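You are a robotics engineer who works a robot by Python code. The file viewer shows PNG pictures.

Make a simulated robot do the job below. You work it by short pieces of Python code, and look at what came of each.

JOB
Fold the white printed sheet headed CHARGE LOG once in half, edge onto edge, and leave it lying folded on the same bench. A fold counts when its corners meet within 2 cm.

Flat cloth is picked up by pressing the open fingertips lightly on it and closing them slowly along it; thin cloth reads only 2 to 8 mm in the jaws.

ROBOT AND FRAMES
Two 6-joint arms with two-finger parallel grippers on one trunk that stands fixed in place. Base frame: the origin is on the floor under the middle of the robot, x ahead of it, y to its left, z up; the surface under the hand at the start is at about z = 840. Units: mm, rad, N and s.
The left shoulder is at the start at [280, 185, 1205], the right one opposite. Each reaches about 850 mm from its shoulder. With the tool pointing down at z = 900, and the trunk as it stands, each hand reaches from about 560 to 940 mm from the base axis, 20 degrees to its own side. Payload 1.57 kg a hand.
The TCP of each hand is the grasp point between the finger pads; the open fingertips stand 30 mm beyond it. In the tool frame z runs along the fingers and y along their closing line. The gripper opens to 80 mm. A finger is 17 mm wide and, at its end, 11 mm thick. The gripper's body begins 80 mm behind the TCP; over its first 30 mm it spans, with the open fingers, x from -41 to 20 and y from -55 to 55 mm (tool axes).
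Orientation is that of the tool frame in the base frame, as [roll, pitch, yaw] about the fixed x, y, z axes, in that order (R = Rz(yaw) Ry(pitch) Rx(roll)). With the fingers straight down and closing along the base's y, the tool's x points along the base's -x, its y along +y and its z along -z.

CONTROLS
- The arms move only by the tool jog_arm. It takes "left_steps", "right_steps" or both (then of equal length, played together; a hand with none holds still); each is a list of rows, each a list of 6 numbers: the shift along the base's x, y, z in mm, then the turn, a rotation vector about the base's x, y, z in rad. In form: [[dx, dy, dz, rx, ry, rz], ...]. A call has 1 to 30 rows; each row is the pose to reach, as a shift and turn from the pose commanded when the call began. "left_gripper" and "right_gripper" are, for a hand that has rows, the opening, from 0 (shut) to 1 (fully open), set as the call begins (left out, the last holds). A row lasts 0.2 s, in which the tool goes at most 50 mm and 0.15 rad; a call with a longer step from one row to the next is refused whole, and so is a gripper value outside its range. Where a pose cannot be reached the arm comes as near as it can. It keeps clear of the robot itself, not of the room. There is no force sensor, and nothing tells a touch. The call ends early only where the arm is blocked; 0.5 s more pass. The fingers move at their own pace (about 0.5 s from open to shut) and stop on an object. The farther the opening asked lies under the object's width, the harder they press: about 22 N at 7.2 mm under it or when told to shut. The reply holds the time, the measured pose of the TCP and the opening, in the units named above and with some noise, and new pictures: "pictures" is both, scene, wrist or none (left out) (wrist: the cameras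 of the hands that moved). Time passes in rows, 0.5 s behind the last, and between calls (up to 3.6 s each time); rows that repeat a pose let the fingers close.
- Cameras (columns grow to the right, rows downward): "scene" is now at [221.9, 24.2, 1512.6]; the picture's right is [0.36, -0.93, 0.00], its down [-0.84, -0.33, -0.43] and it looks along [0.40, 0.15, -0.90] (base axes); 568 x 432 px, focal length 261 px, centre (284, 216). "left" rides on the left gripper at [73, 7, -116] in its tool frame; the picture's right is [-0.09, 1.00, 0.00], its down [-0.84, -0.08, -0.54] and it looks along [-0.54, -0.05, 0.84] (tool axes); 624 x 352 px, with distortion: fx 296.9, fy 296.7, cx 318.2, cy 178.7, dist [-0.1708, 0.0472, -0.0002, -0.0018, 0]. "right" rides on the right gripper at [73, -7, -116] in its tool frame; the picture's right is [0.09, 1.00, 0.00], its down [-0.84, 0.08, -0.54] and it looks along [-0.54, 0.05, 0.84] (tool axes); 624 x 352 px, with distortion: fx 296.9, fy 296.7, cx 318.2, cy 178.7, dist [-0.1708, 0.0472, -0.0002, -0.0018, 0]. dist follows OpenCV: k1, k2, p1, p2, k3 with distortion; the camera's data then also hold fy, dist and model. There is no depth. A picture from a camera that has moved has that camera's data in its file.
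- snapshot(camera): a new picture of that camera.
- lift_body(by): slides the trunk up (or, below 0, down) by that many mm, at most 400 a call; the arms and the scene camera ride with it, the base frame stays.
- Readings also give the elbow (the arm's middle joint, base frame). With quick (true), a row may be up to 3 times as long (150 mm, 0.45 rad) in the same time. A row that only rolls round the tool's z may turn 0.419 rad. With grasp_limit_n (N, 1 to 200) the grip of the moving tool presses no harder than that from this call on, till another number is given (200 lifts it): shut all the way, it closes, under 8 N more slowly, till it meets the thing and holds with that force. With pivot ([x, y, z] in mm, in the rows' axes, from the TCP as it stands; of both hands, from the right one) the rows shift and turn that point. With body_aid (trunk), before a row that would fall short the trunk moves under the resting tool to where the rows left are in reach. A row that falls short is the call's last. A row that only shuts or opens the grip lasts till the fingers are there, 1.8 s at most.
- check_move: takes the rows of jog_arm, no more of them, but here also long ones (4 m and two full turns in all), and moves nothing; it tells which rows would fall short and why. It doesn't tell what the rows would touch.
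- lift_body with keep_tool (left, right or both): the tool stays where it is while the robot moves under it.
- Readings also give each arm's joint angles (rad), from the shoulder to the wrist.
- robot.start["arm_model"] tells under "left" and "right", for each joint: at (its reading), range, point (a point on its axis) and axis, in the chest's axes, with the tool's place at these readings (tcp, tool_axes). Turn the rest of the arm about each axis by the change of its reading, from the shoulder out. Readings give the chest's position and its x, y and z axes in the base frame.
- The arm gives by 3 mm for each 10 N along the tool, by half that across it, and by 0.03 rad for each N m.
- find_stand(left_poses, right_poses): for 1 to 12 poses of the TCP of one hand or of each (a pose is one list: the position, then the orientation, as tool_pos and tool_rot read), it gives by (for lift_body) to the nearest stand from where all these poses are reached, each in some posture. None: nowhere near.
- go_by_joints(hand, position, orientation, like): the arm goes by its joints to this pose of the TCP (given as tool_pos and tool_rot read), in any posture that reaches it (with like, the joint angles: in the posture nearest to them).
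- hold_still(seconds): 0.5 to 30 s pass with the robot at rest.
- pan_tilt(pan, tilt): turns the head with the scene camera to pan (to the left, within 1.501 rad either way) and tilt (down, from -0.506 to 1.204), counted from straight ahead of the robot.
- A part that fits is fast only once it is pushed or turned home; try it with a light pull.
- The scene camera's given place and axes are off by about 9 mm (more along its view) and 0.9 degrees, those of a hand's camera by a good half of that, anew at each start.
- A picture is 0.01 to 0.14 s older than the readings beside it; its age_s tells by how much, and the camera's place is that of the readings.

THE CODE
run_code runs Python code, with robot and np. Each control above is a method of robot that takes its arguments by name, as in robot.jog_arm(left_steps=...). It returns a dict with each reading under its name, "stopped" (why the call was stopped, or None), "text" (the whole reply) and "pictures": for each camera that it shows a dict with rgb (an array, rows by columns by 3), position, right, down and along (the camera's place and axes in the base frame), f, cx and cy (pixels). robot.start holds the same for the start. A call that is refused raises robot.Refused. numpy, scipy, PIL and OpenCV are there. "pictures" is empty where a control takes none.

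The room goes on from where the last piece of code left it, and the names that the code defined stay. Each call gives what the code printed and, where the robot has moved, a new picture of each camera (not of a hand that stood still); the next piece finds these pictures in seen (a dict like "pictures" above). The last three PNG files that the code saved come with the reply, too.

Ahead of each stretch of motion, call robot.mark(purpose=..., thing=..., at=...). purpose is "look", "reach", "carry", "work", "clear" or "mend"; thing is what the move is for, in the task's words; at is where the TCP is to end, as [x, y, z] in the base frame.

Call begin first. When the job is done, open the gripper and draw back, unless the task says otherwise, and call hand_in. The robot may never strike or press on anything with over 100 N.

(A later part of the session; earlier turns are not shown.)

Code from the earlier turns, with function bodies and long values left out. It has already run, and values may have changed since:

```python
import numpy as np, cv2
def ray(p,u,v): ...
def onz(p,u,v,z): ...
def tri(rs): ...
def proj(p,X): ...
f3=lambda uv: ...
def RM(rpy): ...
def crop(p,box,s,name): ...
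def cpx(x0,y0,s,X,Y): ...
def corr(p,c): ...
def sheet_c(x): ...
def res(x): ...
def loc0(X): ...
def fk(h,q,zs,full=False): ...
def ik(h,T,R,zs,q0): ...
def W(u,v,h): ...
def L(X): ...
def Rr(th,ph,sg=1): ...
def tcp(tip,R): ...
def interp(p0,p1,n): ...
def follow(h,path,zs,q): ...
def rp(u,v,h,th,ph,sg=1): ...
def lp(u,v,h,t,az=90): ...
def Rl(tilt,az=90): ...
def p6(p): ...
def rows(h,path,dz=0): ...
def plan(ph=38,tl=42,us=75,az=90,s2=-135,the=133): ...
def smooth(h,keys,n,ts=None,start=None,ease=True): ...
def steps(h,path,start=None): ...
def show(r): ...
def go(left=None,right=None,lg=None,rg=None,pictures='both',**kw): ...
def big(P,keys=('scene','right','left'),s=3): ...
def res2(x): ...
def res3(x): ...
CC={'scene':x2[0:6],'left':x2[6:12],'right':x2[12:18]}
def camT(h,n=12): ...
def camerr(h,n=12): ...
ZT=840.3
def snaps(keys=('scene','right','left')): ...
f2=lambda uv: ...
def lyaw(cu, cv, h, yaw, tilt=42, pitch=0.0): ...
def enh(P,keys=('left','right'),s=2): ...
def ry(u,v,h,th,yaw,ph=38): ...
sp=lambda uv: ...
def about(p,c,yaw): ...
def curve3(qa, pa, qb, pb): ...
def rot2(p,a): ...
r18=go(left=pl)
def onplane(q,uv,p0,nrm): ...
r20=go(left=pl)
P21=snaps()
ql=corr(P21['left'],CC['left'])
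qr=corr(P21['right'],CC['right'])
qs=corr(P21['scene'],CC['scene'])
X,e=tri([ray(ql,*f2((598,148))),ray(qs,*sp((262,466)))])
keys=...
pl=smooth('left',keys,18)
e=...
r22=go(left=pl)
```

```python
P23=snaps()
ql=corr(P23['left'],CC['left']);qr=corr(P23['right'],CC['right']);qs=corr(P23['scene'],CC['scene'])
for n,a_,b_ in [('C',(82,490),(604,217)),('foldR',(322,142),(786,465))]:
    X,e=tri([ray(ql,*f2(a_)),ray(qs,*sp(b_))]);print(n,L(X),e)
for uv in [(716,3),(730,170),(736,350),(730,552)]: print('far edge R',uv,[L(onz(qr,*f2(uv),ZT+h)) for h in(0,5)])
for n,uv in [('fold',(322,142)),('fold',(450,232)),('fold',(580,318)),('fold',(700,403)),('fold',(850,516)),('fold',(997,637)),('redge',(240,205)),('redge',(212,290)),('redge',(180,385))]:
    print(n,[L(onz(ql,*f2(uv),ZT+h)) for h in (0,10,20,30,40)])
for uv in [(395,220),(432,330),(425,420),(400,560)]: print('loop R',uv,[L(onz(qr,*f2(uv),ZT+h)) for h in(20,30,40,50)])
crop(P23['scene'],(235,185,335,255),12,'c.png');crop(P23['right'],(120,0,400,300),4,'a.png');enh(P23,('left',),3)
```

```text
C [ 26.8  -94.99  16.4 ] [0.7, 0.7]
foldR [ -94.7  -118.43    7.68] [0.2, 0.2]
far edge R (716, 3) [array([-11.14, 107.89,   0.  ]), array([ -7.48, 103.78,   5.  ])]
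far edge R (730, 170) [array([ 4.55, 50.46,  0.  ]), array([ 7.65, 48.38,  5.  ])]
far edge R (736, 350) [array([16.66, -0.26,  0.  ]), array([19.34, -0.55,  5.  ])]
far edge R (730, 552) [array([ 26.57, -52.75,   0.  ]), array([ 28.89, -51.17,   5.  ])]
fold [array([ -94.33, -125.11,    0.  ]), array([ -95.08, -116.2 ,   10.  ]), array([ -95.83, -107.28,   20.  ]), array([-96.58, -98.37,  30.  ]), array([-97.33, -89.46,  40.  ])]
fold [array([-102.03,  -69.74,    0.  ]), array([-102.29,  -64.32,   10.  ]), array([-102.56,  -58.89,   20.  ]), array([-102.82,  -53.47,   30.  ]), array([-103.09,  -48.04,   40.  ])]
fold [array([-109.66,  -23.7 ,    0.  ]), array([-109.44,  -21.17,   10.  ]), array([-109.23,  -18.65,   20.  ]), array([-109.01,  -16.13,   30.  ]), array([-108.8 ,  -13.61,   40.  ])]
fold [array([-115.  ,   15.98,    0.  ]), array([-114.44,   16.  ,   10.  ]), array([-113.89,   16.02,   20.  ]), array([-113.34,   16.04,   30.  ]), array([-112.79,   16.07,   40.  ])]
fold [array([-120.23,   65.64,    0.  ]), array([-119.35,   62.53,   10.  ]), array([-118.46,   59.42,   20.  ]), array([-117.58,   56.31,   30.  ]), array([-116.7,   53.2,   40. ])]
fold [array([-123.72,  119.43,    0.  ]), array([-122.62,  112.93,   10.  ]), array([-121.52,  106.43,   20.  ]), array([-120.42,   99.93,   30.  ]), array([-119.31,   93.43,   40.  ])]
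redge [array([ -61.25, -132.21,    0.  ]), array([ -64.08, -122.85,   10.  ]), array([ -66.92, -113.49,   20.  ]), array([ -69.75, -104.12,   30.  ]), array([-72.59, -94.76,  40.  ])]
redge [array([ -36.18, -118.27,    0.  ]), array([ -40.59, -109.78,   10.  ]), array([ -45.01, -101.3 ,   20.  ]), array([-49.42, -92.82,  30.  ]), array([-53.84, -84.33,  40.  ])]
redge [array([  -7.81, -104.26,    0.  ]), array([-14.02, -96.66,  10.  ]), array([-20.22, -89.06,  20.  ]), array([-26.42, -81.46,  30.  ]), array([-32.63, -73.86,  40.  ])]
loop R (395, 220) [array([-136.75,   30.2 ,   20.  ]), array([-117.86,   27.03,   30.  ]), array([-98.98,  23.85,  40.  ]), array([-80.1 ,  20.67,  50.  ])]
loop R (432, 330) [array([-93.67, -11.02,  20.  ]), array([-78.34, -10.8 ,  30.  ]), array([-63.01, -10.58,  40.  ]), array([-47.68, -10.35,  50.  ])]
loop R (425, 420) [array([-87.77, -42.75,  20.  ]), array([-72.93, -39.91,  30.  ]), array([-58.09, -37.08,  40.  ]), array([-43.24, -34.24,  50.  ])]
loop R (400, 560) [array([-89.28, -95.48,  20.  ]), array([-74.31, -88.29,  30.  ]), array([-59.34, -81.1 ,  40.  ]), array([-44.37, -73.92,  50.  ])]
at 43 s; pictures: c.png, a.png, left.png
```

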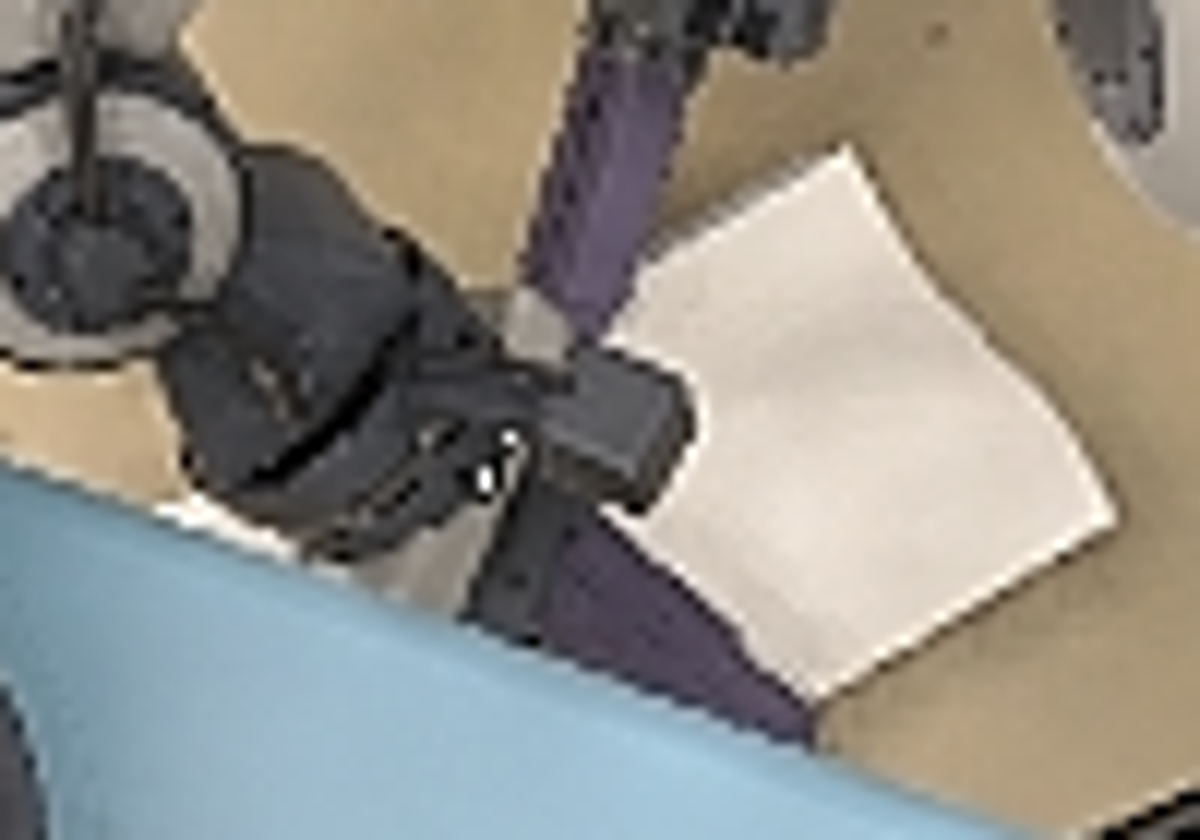

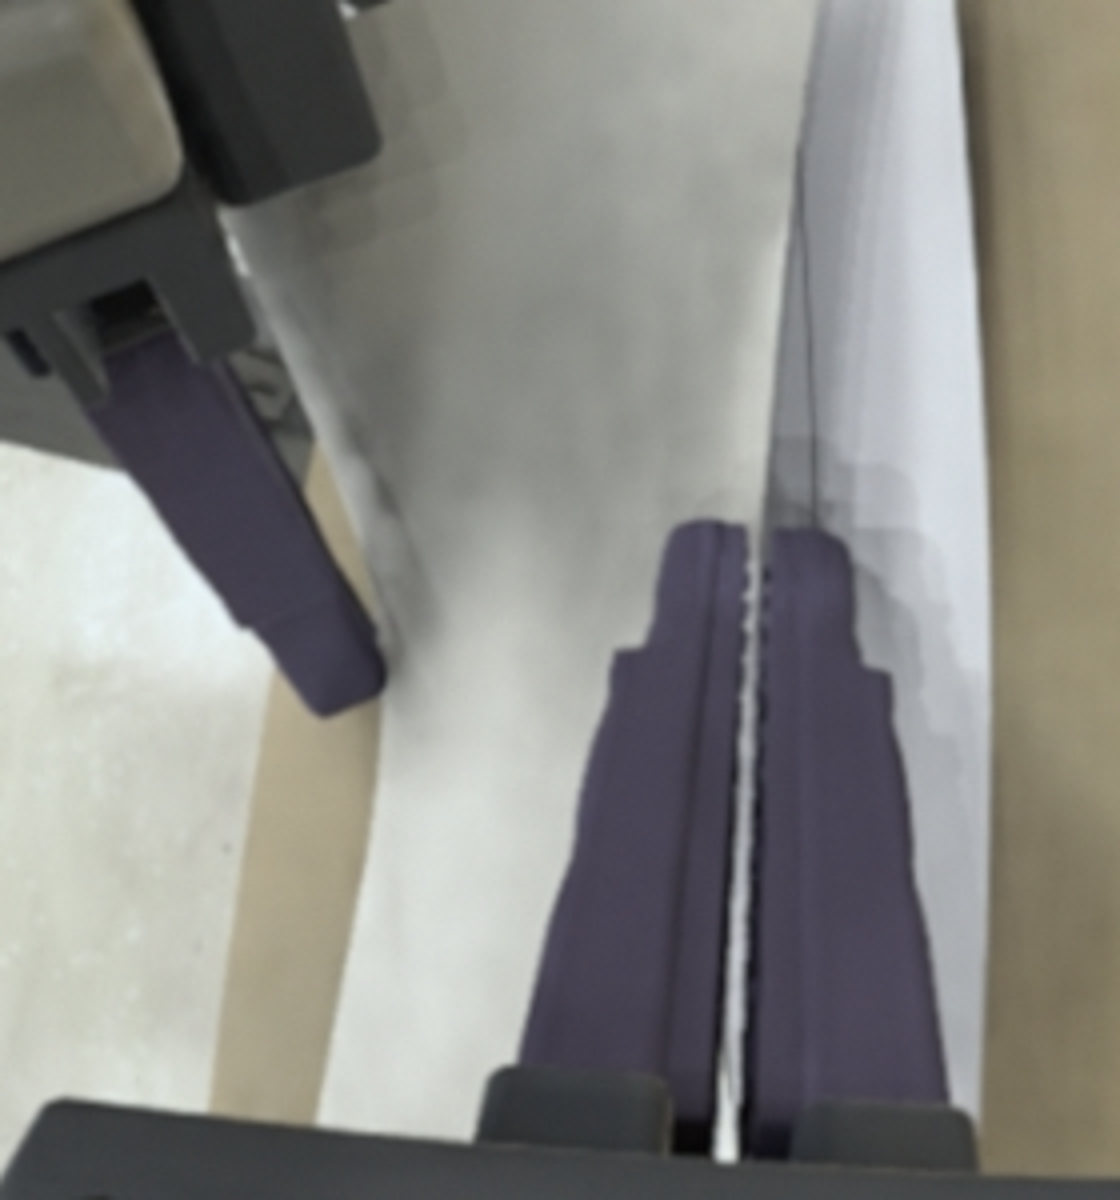

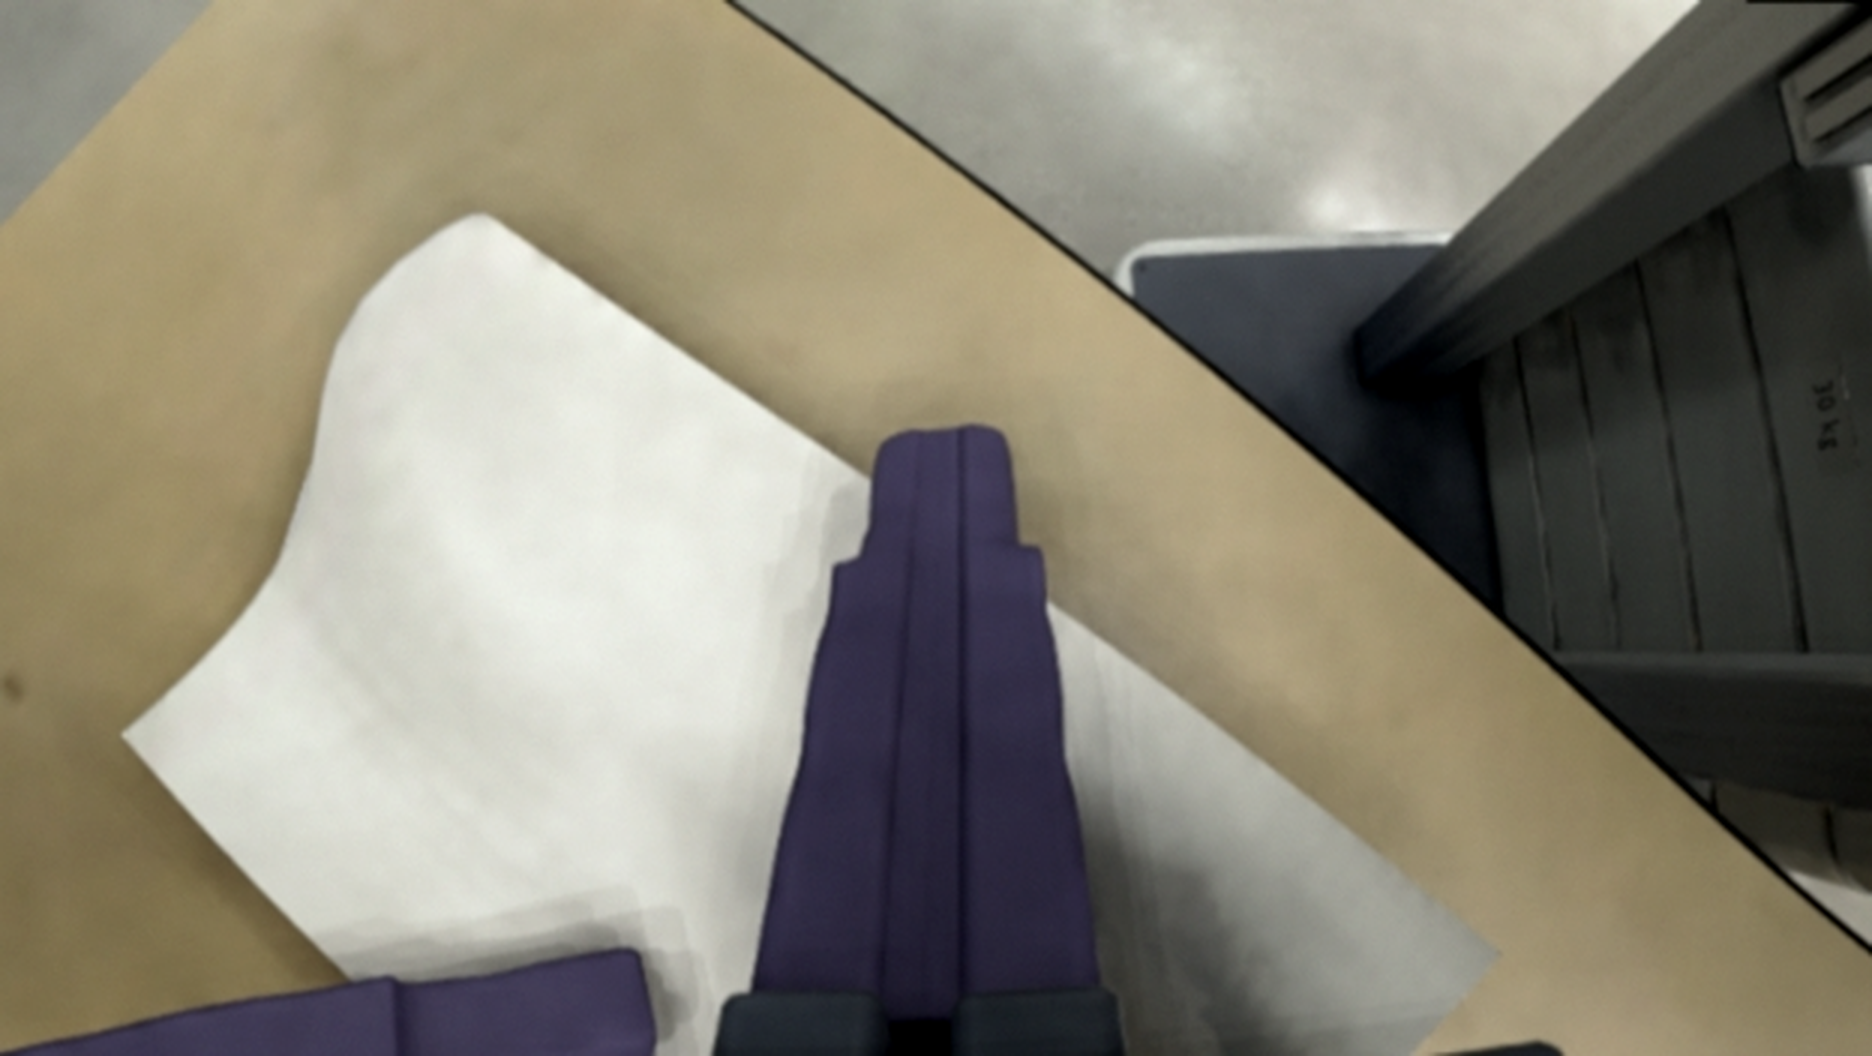

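```python
keys=[lyaw(-114,-11,28,-42,40),lyaw(-102,-9,46,-42,40),lyaw(-86,-6,42,-42,40),lyaw(-92,-7,24,-42,40),lyaw(-100,-9,12,-42,40),lyaw(-103,-9,2.2,-42,40)]
pl=smooth('left',keys,12);pl+=[pl[-1]]
for (T,R),(q,e) in zip(pl,follow('left',pl,1274.5,r22['left_joint angles'])): print(L(T+30*R[:,2]),np.round(q,2),round(e,1))
robot.mark(purpose='work',thing='crease the fold of the white printed sheet at its middle',at=[float(a) for a in pl[-1][0]])
r24=go(left=pl)
if r24:
    P24=snaps();crop(P24['scene'],(230,170,350,260),8,'c.png');enh(P24)
```

```text
[-118.01  -15.46   15.93] [ 0.18  1.36  0.    2.4   2.09  0.82 -0.9 ] 0.0
[-118.01  -15.46   22.84] [ 0.18  1.33  0.    2.42  2.08  0.82 -0.89] 0.0
[-117.7   -15.41   30.72] [ 0.18  1.31  0.    2.44  2.08  0.81 -0.89] 0.0
[-113.13  -14.66   40.66] [ 0.2   1.27  0.    2.46  2.05  0.79 -0.86] 0.0
[-105.77  -13.42   46.  ] [ 0.22  1.24  0.    2.46  2.01  0.77 -0.84] 0.0
[-93.82 -11.18  44.13] [ 0.26  1.23  0.    2.43  1.95  0.74 -0.8 ] 0.0
[-90.48 -10.53  39.39] [ 0.27  1.24  0.    2.41  1.93  0.73 -0.79] 0.0
[-93.99 -11.09  28.84] [ 0.26  1.28  0.    2.39  1.96  0.74 -0.82] 0.0
[-98.37 -12.06  20.21] [ 0.24  1.32  0.    2.38  1.99  0.76 -0.84] 0.0
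[-103.26  -13.35   13.53] [ 0.23  1.34  0.    2.37  2.02  0.77 -0.86] 0.0
[-105.75  -13.57    7.27] [ 0.22  1.37  0.    2.35  2.03  0.78 -0.87] 0.0
[-107.01  -13.46    2.2 ] [ 0.22  1.39  0.    2.34  2.04  0.79 -0.88] 0.0
[-107.01  -13.46    2.2 ] [ 0.22  1.39  0.    2.34  2.04  0.79 -0.88] 0.0
t 45.9 stopped None chest [278.9, -0.8, 1274.3]
left tip [-106.32  -12.54    7.11] err [0.81 0.96 4.82] rot err mrad [-2.8   4.16 -1.72] open 0.0 q [0.225, 1.375, 0.0, 2.349, 2.026, 0.784, -0.867]
right tip [-15.31  12.28  13.26] err [ 0.16 -0.39  4.69] rot err mrad [ 2.56  1.74 -1.22] open 1.6 q [-0.635, 1.815, 0.0, 0.438, 0.492, 1.696, 1.414]
at 46 s; pictures: scene, left, c.png, left.png, right.png
```

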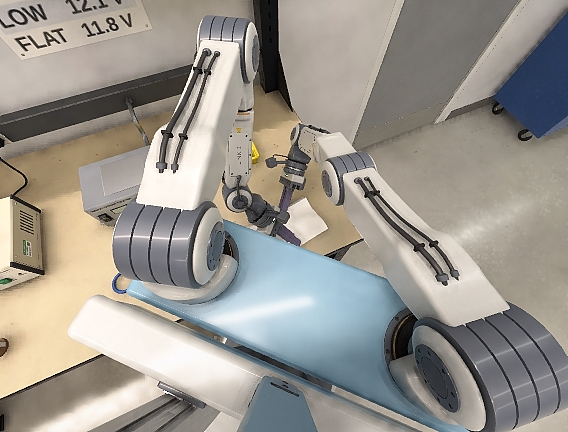

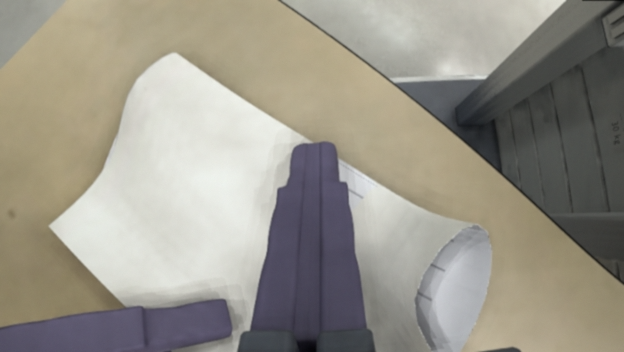

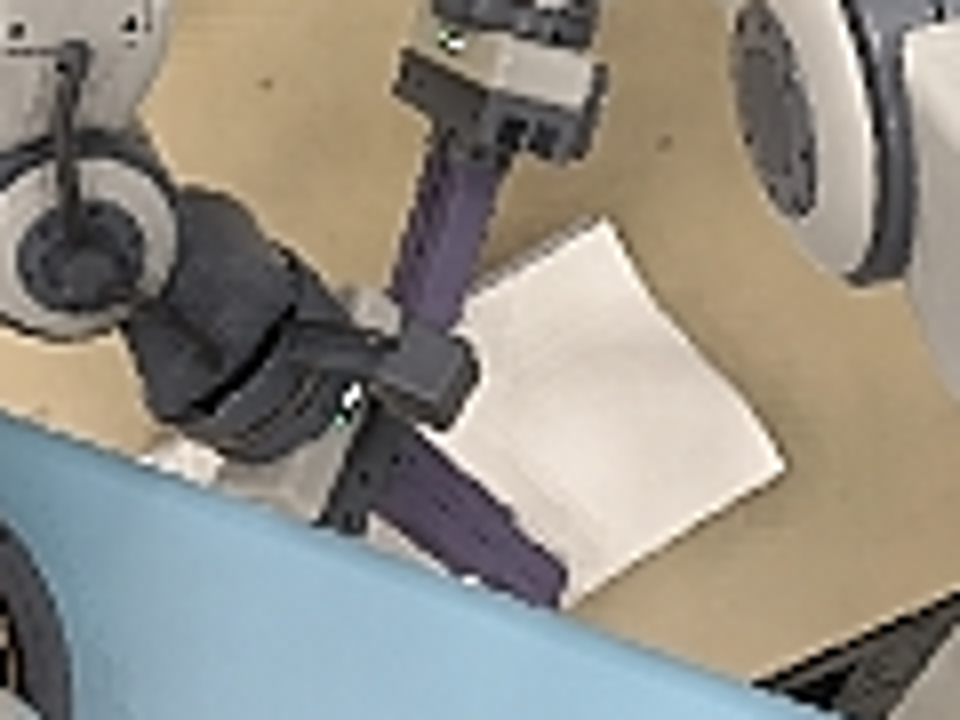

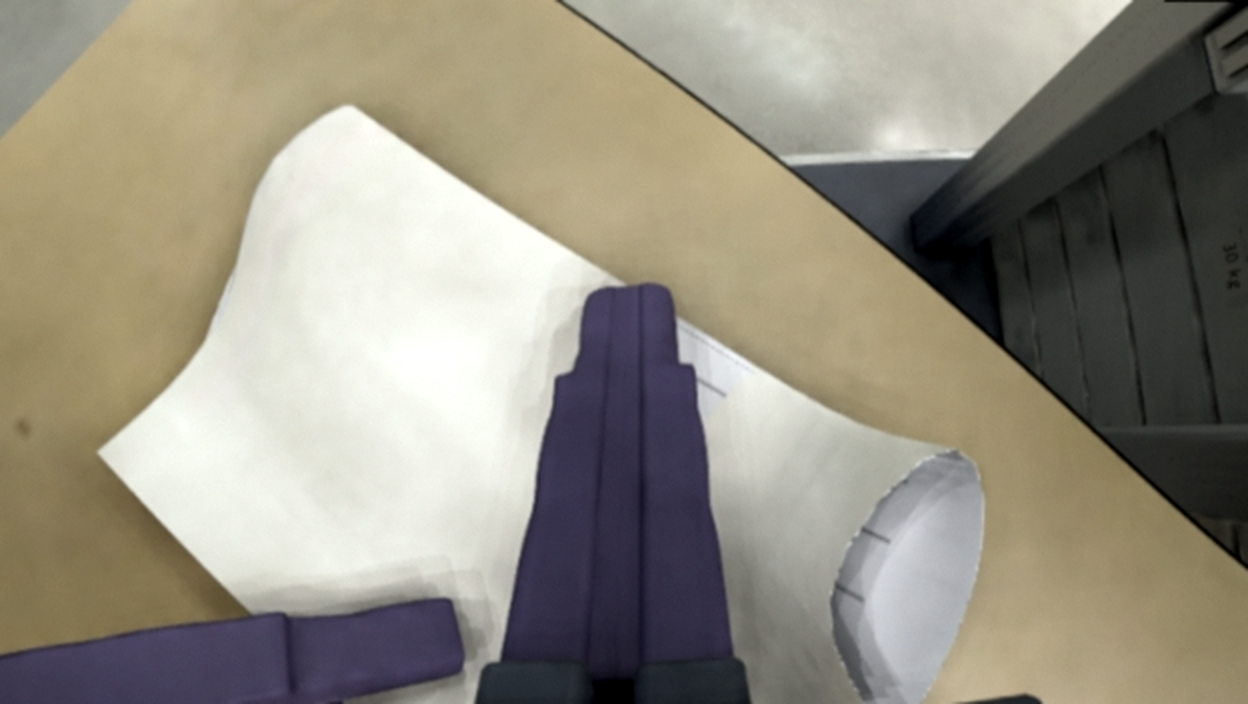

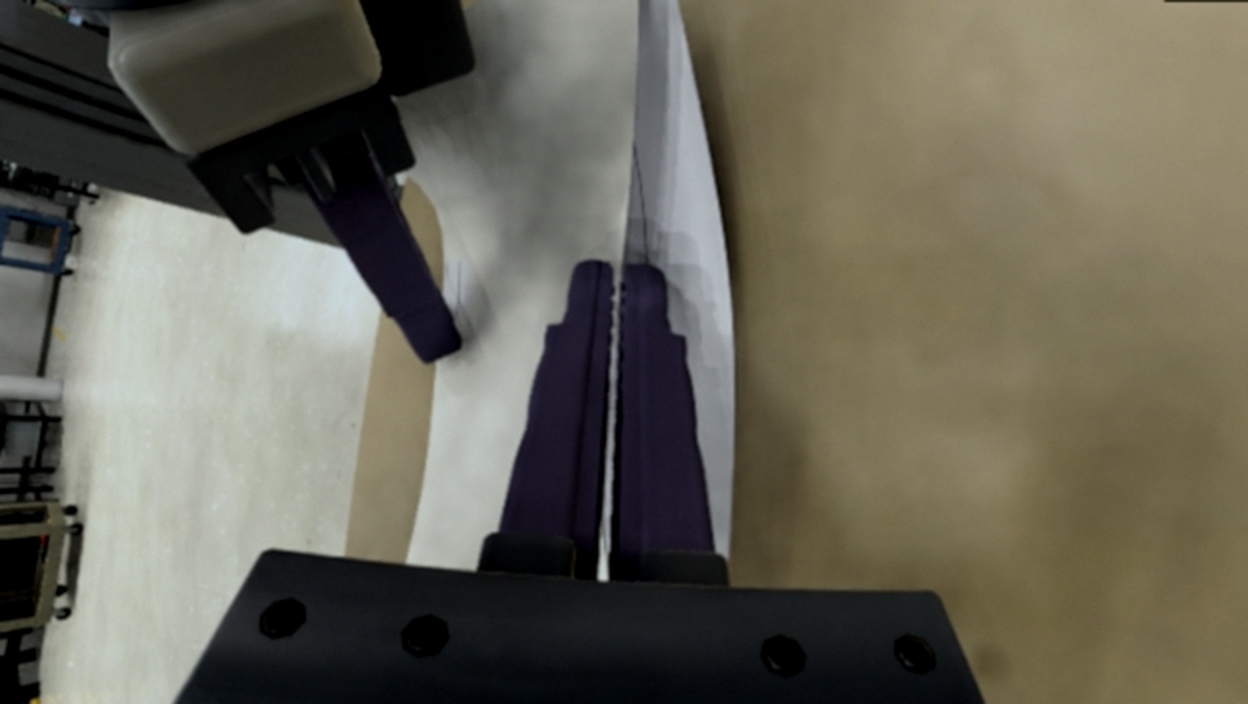

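```python
P25=snaps()
ql=corr(P25['left'],CC['left']);qr=corr(P25['right'],CC['right']);qs=corr(P25['scene'],CC['scene'])
for n,a_,b_ in [('C',(98,452),(604,217)),('foldR',(350,105),(786,465))]:
    X,e=tri([ray(ql,*f2(a_)),ray(qs,*sp(b_))]);print(n,L(X),e)
for uv in [(679,3),(712,150),(733,300),(730,552)]: print('far edge R',uv,[L(onz(qr,*f2(uv),ZT+h)) for h in(0,5,15)])
for n,uv in [('fold',(480,193)),('fold',(620,283)),('fold',(680,318)),('fold',(760,368)),('fold',(850,420)),('cone',(955,450)),('cone',(983,520)),('cone',(930,695)),('cone',(833,600)),('line',(726,396)),('line',(890,541)),('line',(863,600))]:
    print(n,[L(onz(ql,*f2(uv),ZT+h)) for h in (0,10,25,40,55)])
crop(P25['left'],(280,120,520,352),5,'b.png');crop(P25['right'],(160,0,400,300),4,'a.png')
```

```text
C [ 23.58 -94.53  20.43] [0.9, 0.9]
foldR [ -96.45 -116.54   12.46] [0.5, 0.5]
far edge R (679, 3) [array([-25.8 , 111.46,   0.  ]), array([-21.63, 107.22,   5.  ]), array([-13.28,  98.74,  15.  ])]
far edge R (712, 150) [array([-2.65, 57.09,  0.  ]), array([ 0.7 , 54.78,  5.  ]), array([ 7.41, 50.14, 15.  ])]
far edge R (733, 300) [array([12.96, 13.16,  0.  ]), array([15.76, 12.39,  5.  ]), array([21.36, 10.87, 15.  ])]
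far edge R (730, 552) [array([ 26.39, -52.76,   0.  ]), array([ 28.71, -51.19,   5.  ]), array([ 33.37, -48.05,  15.  ])]
fold [array([-104.43,  -71.94,    0.  ]), array([-103.77,  -66.3 ,   10.  ]), array([-102.78,  -57.83,   25.  ]), array([-101.79,  -49.37,   40.  ]), array([-100.8,  -40.9,   55. ])]
fold [array([-112.33,  -23.14,    0.  ]), array([-111.17,  -20.62,   10.  ]), array([-109.42,  -16.83,   25.  ]), array([-107.67,  -13.05,   40.  ]), array([-105.92,   -9.26,   55.  ])]
fold [array([-116.28,   -4.59,    0.  ]), array([-114.86,   -3.25,   10.  ]), array([-112.74,   -1.25,   25.  ]), array([-110.61,    0.76,   40.  ]), array([-108.48,    2.76,   55.  ])]
fold [array([-120.86,   20.04,    0.  ]), array([-119.15,   19.8 ,   10.  ]), array([-116.58,   19.44,   25.  ]), array([-114.02,   19.09,   40.  ]), array([-111.45,   18.73,   55.  ])]
fold [array([-126.96,   46.74,    0.  ]), array([-124.86,   44.79,   10.  ]), array([-121.71,   41.88,   25.  ]), array([-118.56,   38.96,   40.  ]), array([-115.41,   36.04,   55.  ])]
cone [array([-140.53,   73.32,    0.  ]), array([-137.56,   69.68,   10.  ]), array([-133.11,   64.21,   25.  ]), array([-128.66,   58.75,   40.  ]), array([-124.2 ,   53.28,   55.  ])]
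cone [array([-132.05,   91.67,    0.  ]), array([-129.62,   86.85,   10.  ]), array([-125.98,   79.63,   25.  ]), array([-122.34,   72.4 ,   40.  ]), array([-118.7 ,   65.17,   55.  ])]
cone [array([-88.61, 112.93,   0.  ]), array([-88.96, 106.75,  10.  ]), array([-89.49,  97.49,  25.  ]), array([-90.01,  88.22,  40.  ]), array([-90.54,  78.96,  55.  ])]
cone [array([-89.54,  75.33,   0.  ]), array([-89.83,  71.55,  10.  ]), array([-90.27,  65.9 ,  25.  ]), array([-90.71,  60.24,  40.  ]), array([-91.14,  54.58,  55.  ])]
line [array([-109.28,   18.48,    0.  ]), array([-108.31,   18.34,   10.  ]), array([-106.86,   18.13,   25.  ]), array([-105.4 ,   17.93,   40.  ]), array([-103.94,   17.72,   55.  ])]
line [array([-110.89,   76.02,    0.  ]), array([-109.82,   72.2 ,   10.  ]), array([-108.21,   66.47,   25.  ]), array([-106.6 ,   60.75,   40.  ]), array([-104.99,   55.03,   55.  ])]
line [array([-94.85,  81.27,   0.  ]), array([-94.8 ,  77.11,  10.  ]), array([-94.73,  70.89,  25.  ]), array([-94.66,  64.66,  40.  ]), array([-94.59,  58.43,  55.  ])]
at 46 s; pictures: b.png, a.png
```

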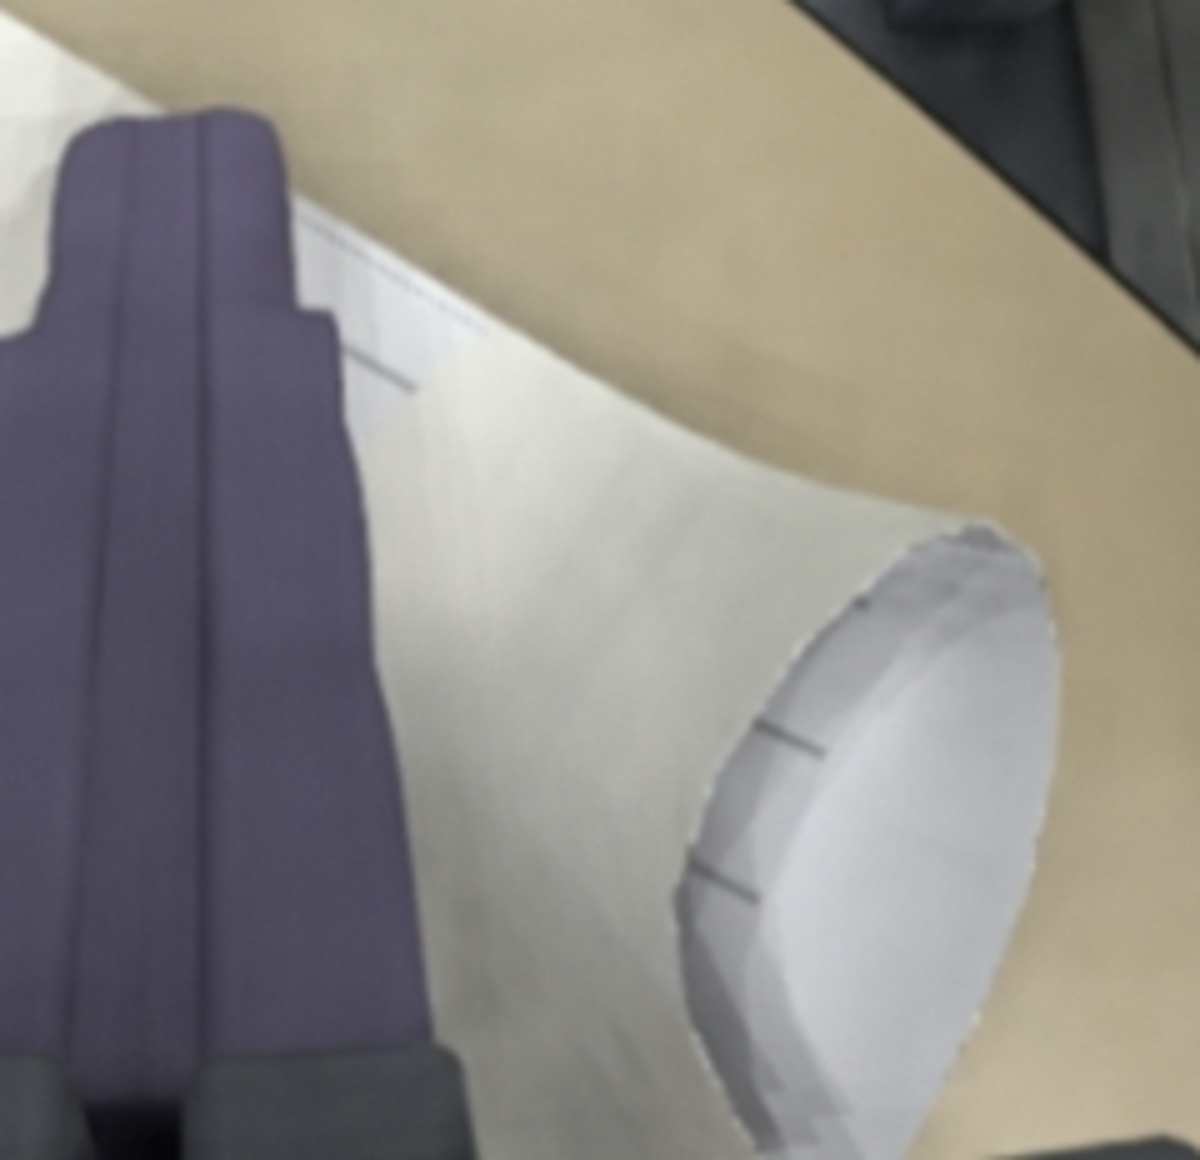

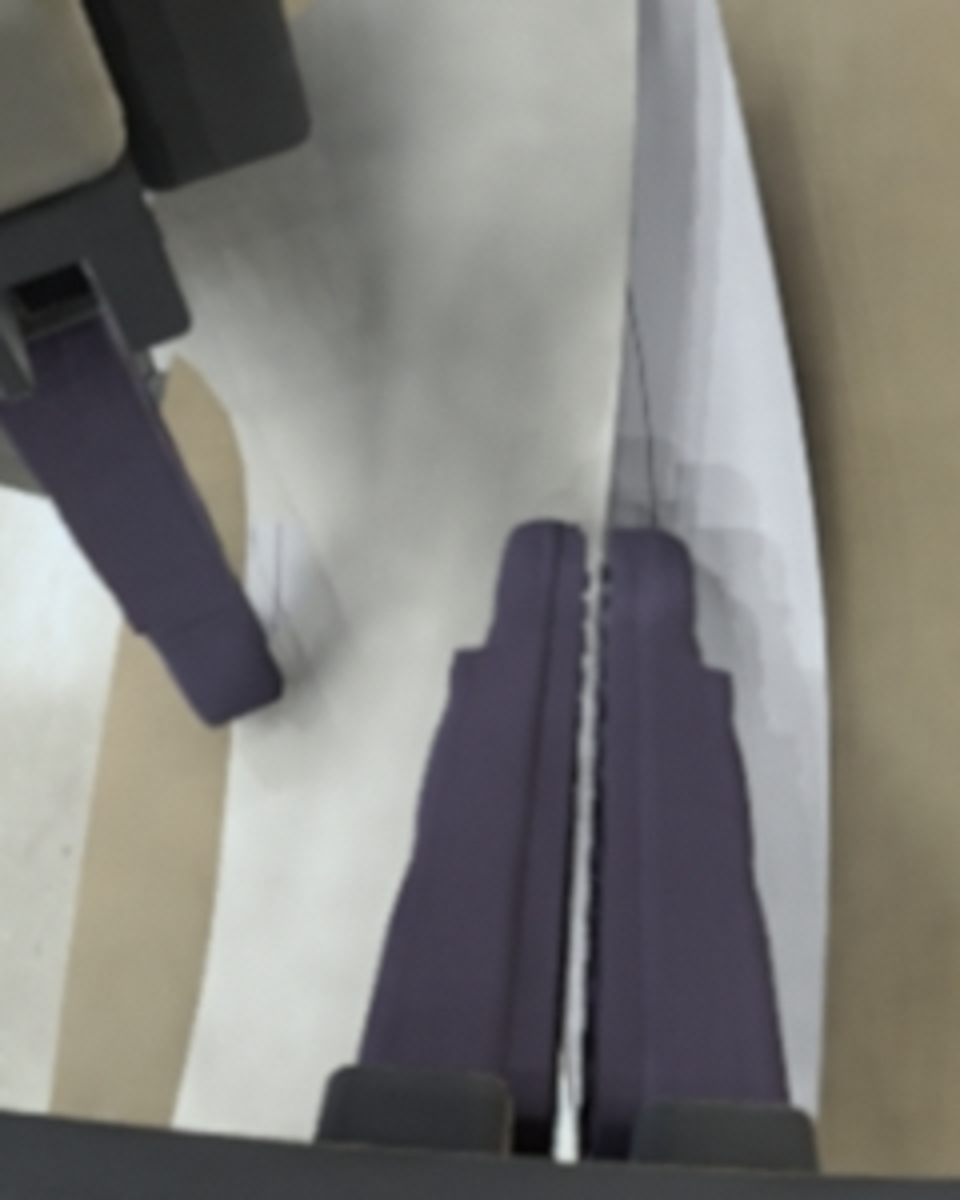

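```python
def hop(a,b,hh=24,hp=2.2):
    # a,b: (u,v,yaw,tilt); lift, cross, press
    m=lambda s,h:lyaw(a[0]+(b[0]-a[0])*s,a[1]+(b[1]-a[1])*s,h,a[2]+(b[2]-a[2])*s,a[3]+(b[3]-a[3])*s)
    return [m(0,12),m(.25,hh),m(.75,hh),m(1,13),m(1,hp),m(1,hp)]
pts=[(-103,-9,-42,40),(-112,24,-48,42),(-118,54,-52,43),(-123,81,-54,44)]
pl=[]
for a,b in zip(pts,pts[1:]): pl+=hop(a,b,26)
print(steps('left',pl),max(q[3] for q,e in follow('left',pl,1274.5,r24['left_joint angles'])))
robot.mark(purpose='work',thing='crease the fold of the white printed sheet out to its left end',at=[float(a) for a in pl[-1][0]])
r26=go(left=pl)
if r26:
    P26=snaps();crop(P26['scene'],(230,170,350,260),8,'c.png');enh(P26)
```

```text
(np.float64(16.69488455673404), 0.05519152652812152) 2.408549367865171
t 49.9 stopped None chest [278.9, -0.9, 1274.4]
left tip [-128.22   78.35    6.63] err [-0.35  1.03  4.32] rot err mrad [-5.64  2.16  1.94] open 0.0 q [0.609, 1.436, 0.0, 2.347, 1.632, 0.513, -1.031]
right tip [-15.29  12.34  13.31] err [ 0.16 -0.39  4.69] rot err mrad [ 5.69  1.61 -1.74] open 1.6 q [-0.635, 1.815, 0.0, 0.436, 0.494, 1.696, 1.414]
at 50 s; pictures: scene, left, c.png, left.png, right.png
```

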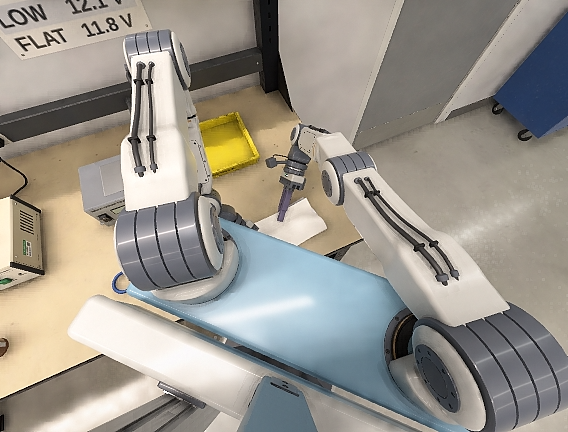

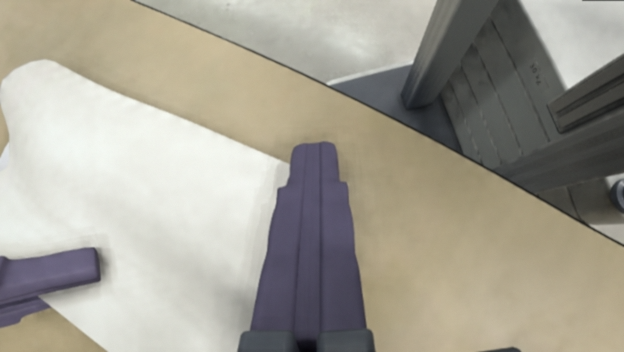

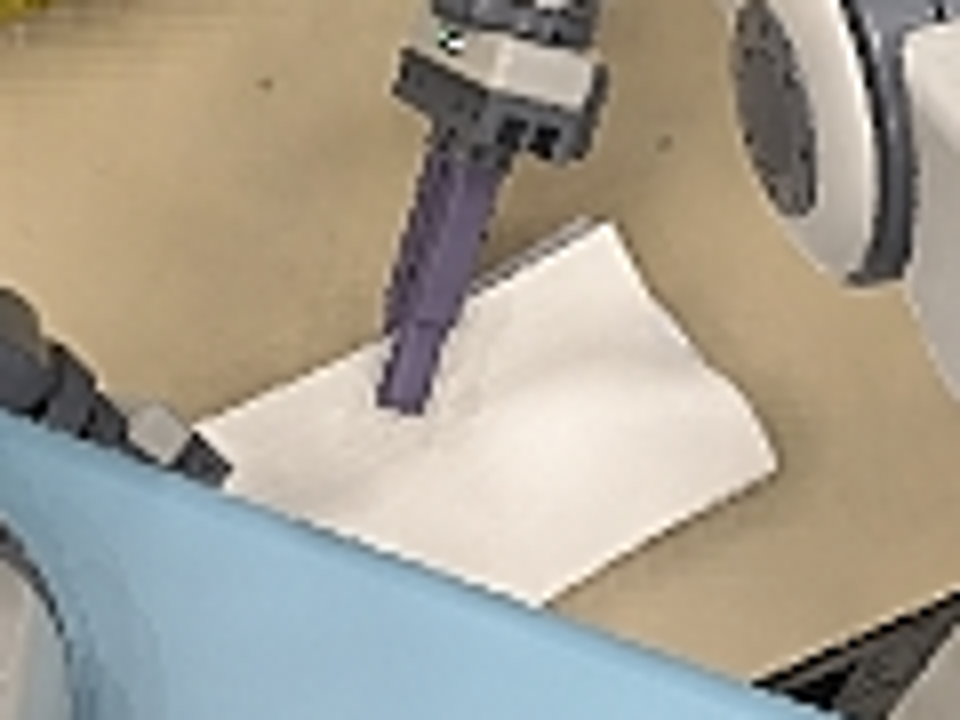

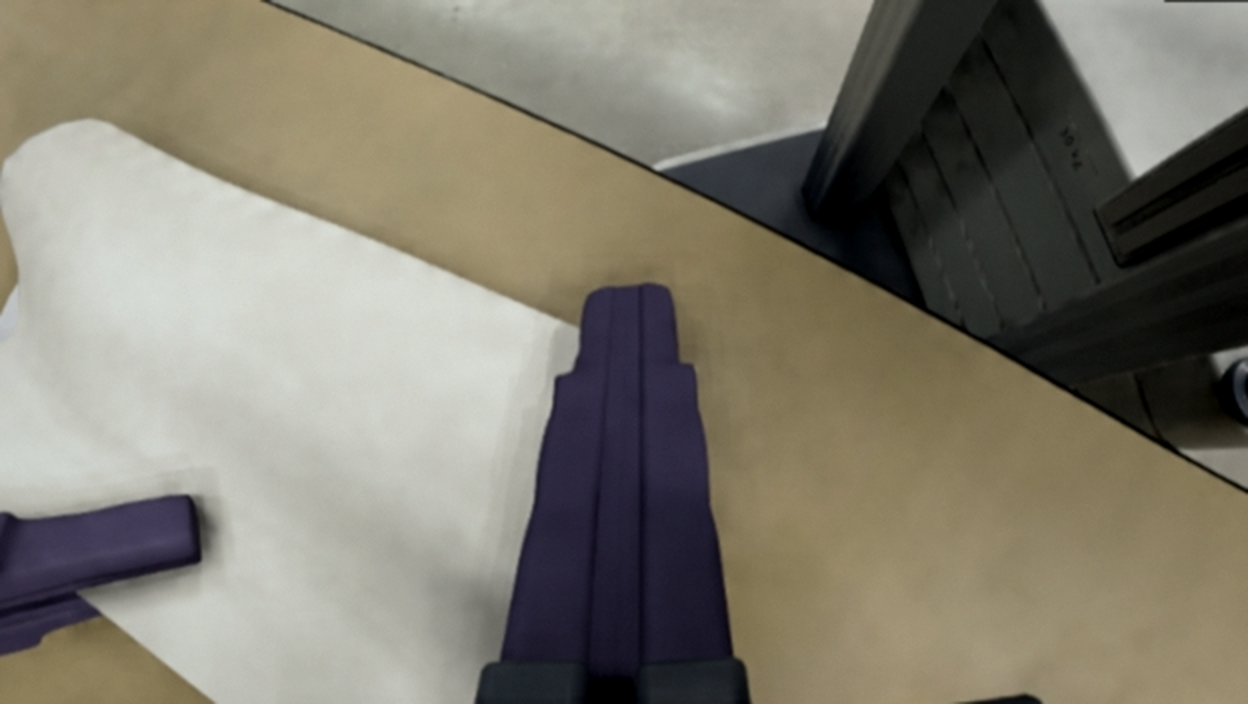

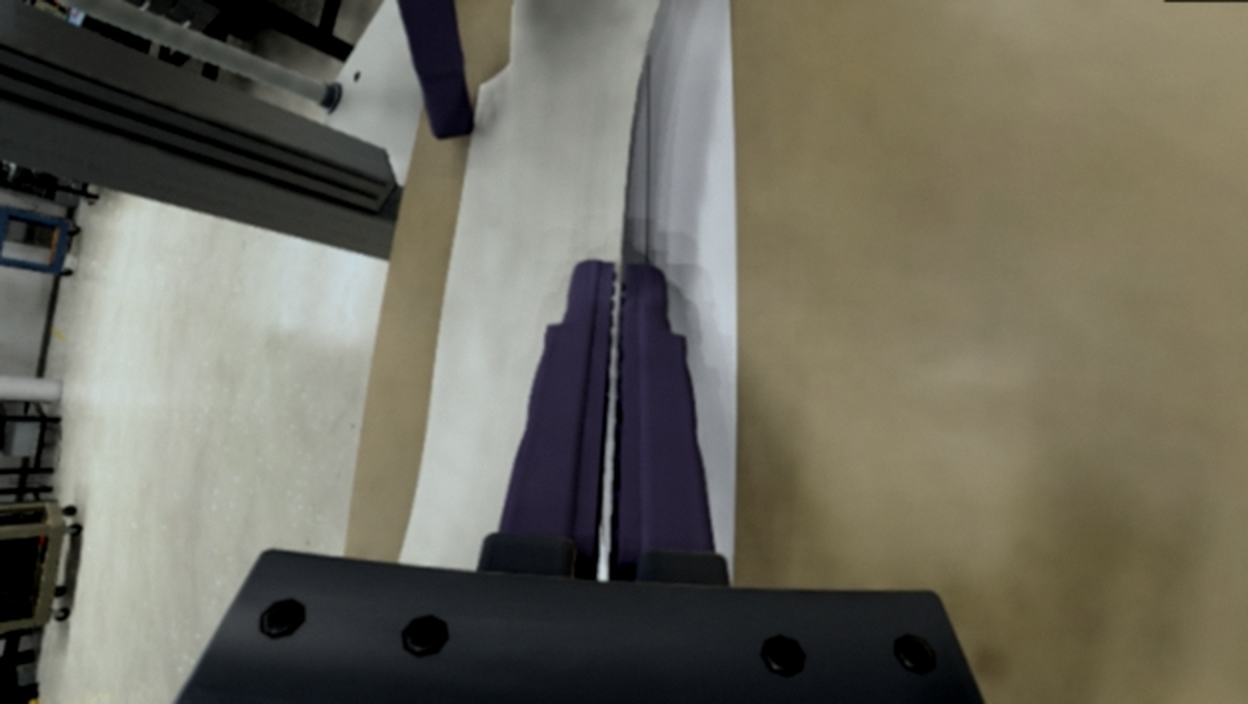

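```python
P27=snaps()
ql=corr(P27['left'],CC['left']);qr=corr(P27['right'],CC['right']);qs=corr(P27['scene'],CC['scene'])
for uv in [(730,3),(735,170),(737,350),(734,552)]: print('far edge R',uv,[L(onz(qr,*f2(uv),ZT+h)) for h in(0,5)])
for uv in [(580,328),(450,270),(300,208),(200,168),(100,120)]: print('fold',[L(onz(ql,*f2(uv),ZT+h)) for h in (0,10,25)])
for uv in [(480,85),(462,190),(440,330),(420,480),(400,560)]: print('fold R',uv,[L(onz(qr,*f2(uv),ZT+h)) for h in(2,10,20,30)])
for n,uv in [('B',(590,215)),('C',(610,222)),('foldR',(778,465)),('looptop',(735,390)),('fold',(660,535)),('fold',(545,603))]:
    print(n,[L(onz(qs,*sp(uv),ZT+h)) for h in (0,10,20,35)])
crop(P27['scene'],(235,185,335,255),12,'c.png');crop(P27['right'],(160,0,400,300),4,'a.png')
```

```text
far edge R (730, 3) [array([ -6.05, 106.25,   0.  ]), array([ -2.6 , 102.16,   5.  ])]
far edge R (735, 170) [array([ 5.77, 50.19,  0.  ]), array([ 8.8 , 48.09,  5.  ])]
far edge R (737, 350) [array([16.35, -0.14,  0.  ]), array([19.  , -0.45,  5.  ])]
far edge R (734, 552) [array([ 26.88, -51.94,   0.  ]), array([ 29.15, -50.4 ,   5.  ])]
fold [array([-119.21,   66.75,    0.  ]), array([-118.03,   69.61,   10.  ]), array([-116.25,   73.91,   25.  ])]
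fold [array([-114.36,   24.8 ,    0.  ]), array([-113.5 ,   30.39,   10.  ]), array([-112.2 ,   38.78,   25.  ])]
fold [array([-106.37,  -32.34,    0.  ]), array([-106.02,  -23.03,   10.  ]), array([-105.5 ,   -9.07,   25.  ])]
fold [array([-99.45, -79.06,   0.  ]), array([-99.55, -66.72,  10.  ]), array([-99.71, -48.2 ,  25.  ])]
fold [array([ -93.89, -135.8 ,    0.  ]), array([ -94.36, -119.77,   10.  ]), array([-95.05, -95.72,  25.  ])]
fold R (480, 85) [array([-124.07,   95.49,    2.  ]), array([-111.66,   89.47,   10.  ]), array([-96.16,  81.95,  20.  ]), array([-80.65,  74.42,  30.  ])]
fold R (462, 190) [array([-119.47,   48.13,    2.  ]), array([-107.33,   44.85,   10.  ]), array([-92.15,  40.75,  20.  ]), array([-76.98,  36.65,  30.  ])]
fold R (440, 330) [array([-114.68,  -10.2 ,    2.  ]), array([-102.81,  -10.12,   10.  ]), array([-87.98, -10.01,  20.  ]), array([-73.16,  -9.9 ,  30.  ])]
fold R (420, 480) [array([-110.09,  -70.82,    2.  ]), array([-98.49, -67.23,  10.  ]), array([-83.99, -62.75,  20.  ]), array([-69.5 , -58.26,  30.  ])]
fold R (400, 560) [array([-115.36, -106.77,    2.  ]), array([-103.46, -101.1 ,   10.  ]), array([-88.58, -94.02,  20.  ]), array([-73.7 , -86.93,  30.  ])]
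B [array([ 37.07, -95.54,   0.  ]), array([ 32.24, -92.56,  10.  ]), array([ 27.41, -89.57,  20.  ]), array([ 20.16, -85.09,  35.  ])]
C [array([  31.05, -101.8 ,    0.  ]), array([ 26.3 , -98.73,  10.  ]), array([ 21.55, -95.66,  20.  ]), array([ 14.42, -91.06,  35.  ])]
foldR [array([ -91.07, -118.27,    0.  ]), array([ -94.19, -114.98,   10.  ]), array([ -97.3 , -111.69,   20.  ]), array([-101.97, -106.76,   35.  ])]
looptop [array([ -56.06, -116.61,    0.  ]), array([ -59.65, -113.34,   10.  ]), array([ -63.23, -110.08,   20.  ]), array([ -68.6 , -105.17,   35.  ])]
fold [array([-100.21,  -63.81,    0.  ]), array([-103.2 ,  -61.25,   10.  ]), array([-106.19,  -58.69,   20.  ]), array([-110.68,  -54.85,   35.  ])]
fold [array([-108.76,  -12.38,    0.  ]), array([-111.64,  -10.51,   10.  ]), array([-114.52,   -8.64,   20.  ]), array([-118.83,   -5.83,   35.  ])]
at 50 s; pictures: c.png, a.png
```

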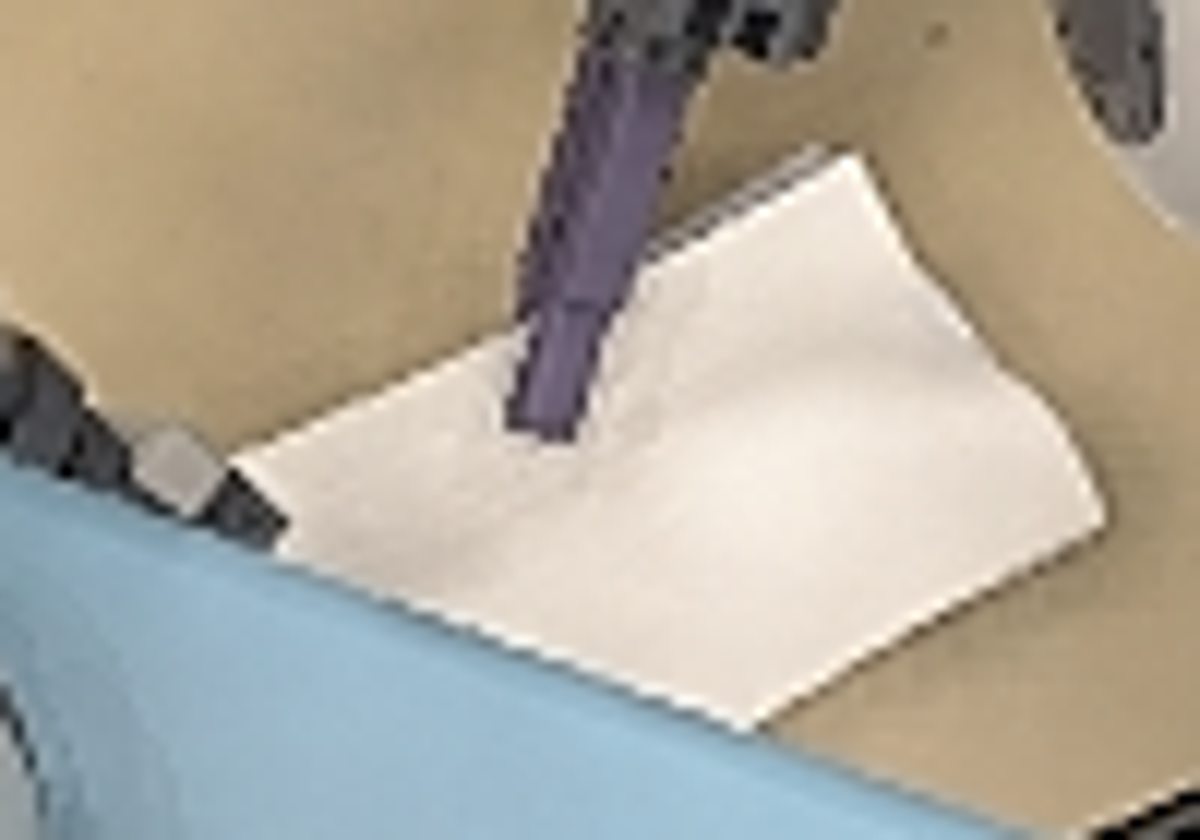

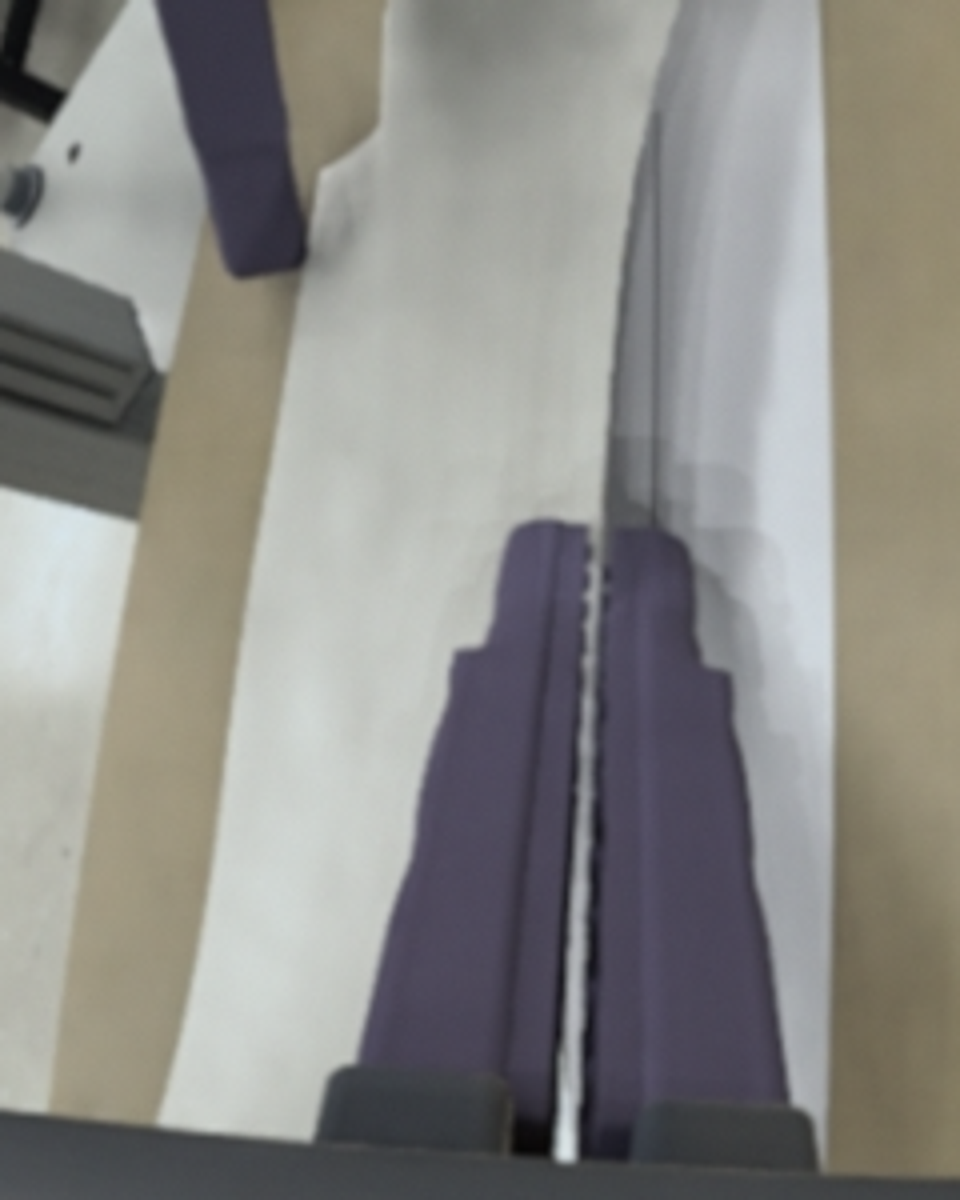

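```python
keys=[lyaw(-124,82,16,-54,44),lyaw(-122,112,34,-48,44),lyaw(-98,158,45,-36,43)]
pl=smooth('left',keys,8)
print(steps('left',pl),max(q[3] for q,e in follow('left',pl,1274.5,r26['left_joint angles'])))
robot.mark(purpose='look',thing='left end of the fold and left corners of the white printed sheet',at=[float(a) for a in pl[-1][0]])
r28=go(left=pl)
if r28:
    P28=snaps();crop(P28['scene'],(230,170,350,260),8,'c.png');enh(P28,('right',));crop(P28['left'],(60,0,400,230),5,'b.png')
```

```text
(np.float64(17.198574577746523), 0.05509332448720609) 2.471542760967315
t 52.0 stopped None chest [279.1, -0.7, 1274.0]
left tip [-103.11  153.34   41.79] err [-1.65  0.15 -3.14] rot err mrad [ 1.7  -3.59 -0.65] open 0.0 q [1.22, 1.299, 0.0, 2.459, 1.351, 0.325, -0.979]
right tip [-15.32  12.22  13.35] err [ 0.24 -0.46  4.69] rot err mrad [6.25 3.28 2.2 ] open 1.6 q [-0.635, 1.815, 0.0, 0.435, 0.492, 1.7, 1.41]
at 52 s; pictures: scene, left, c.png, right.png, b.png
```

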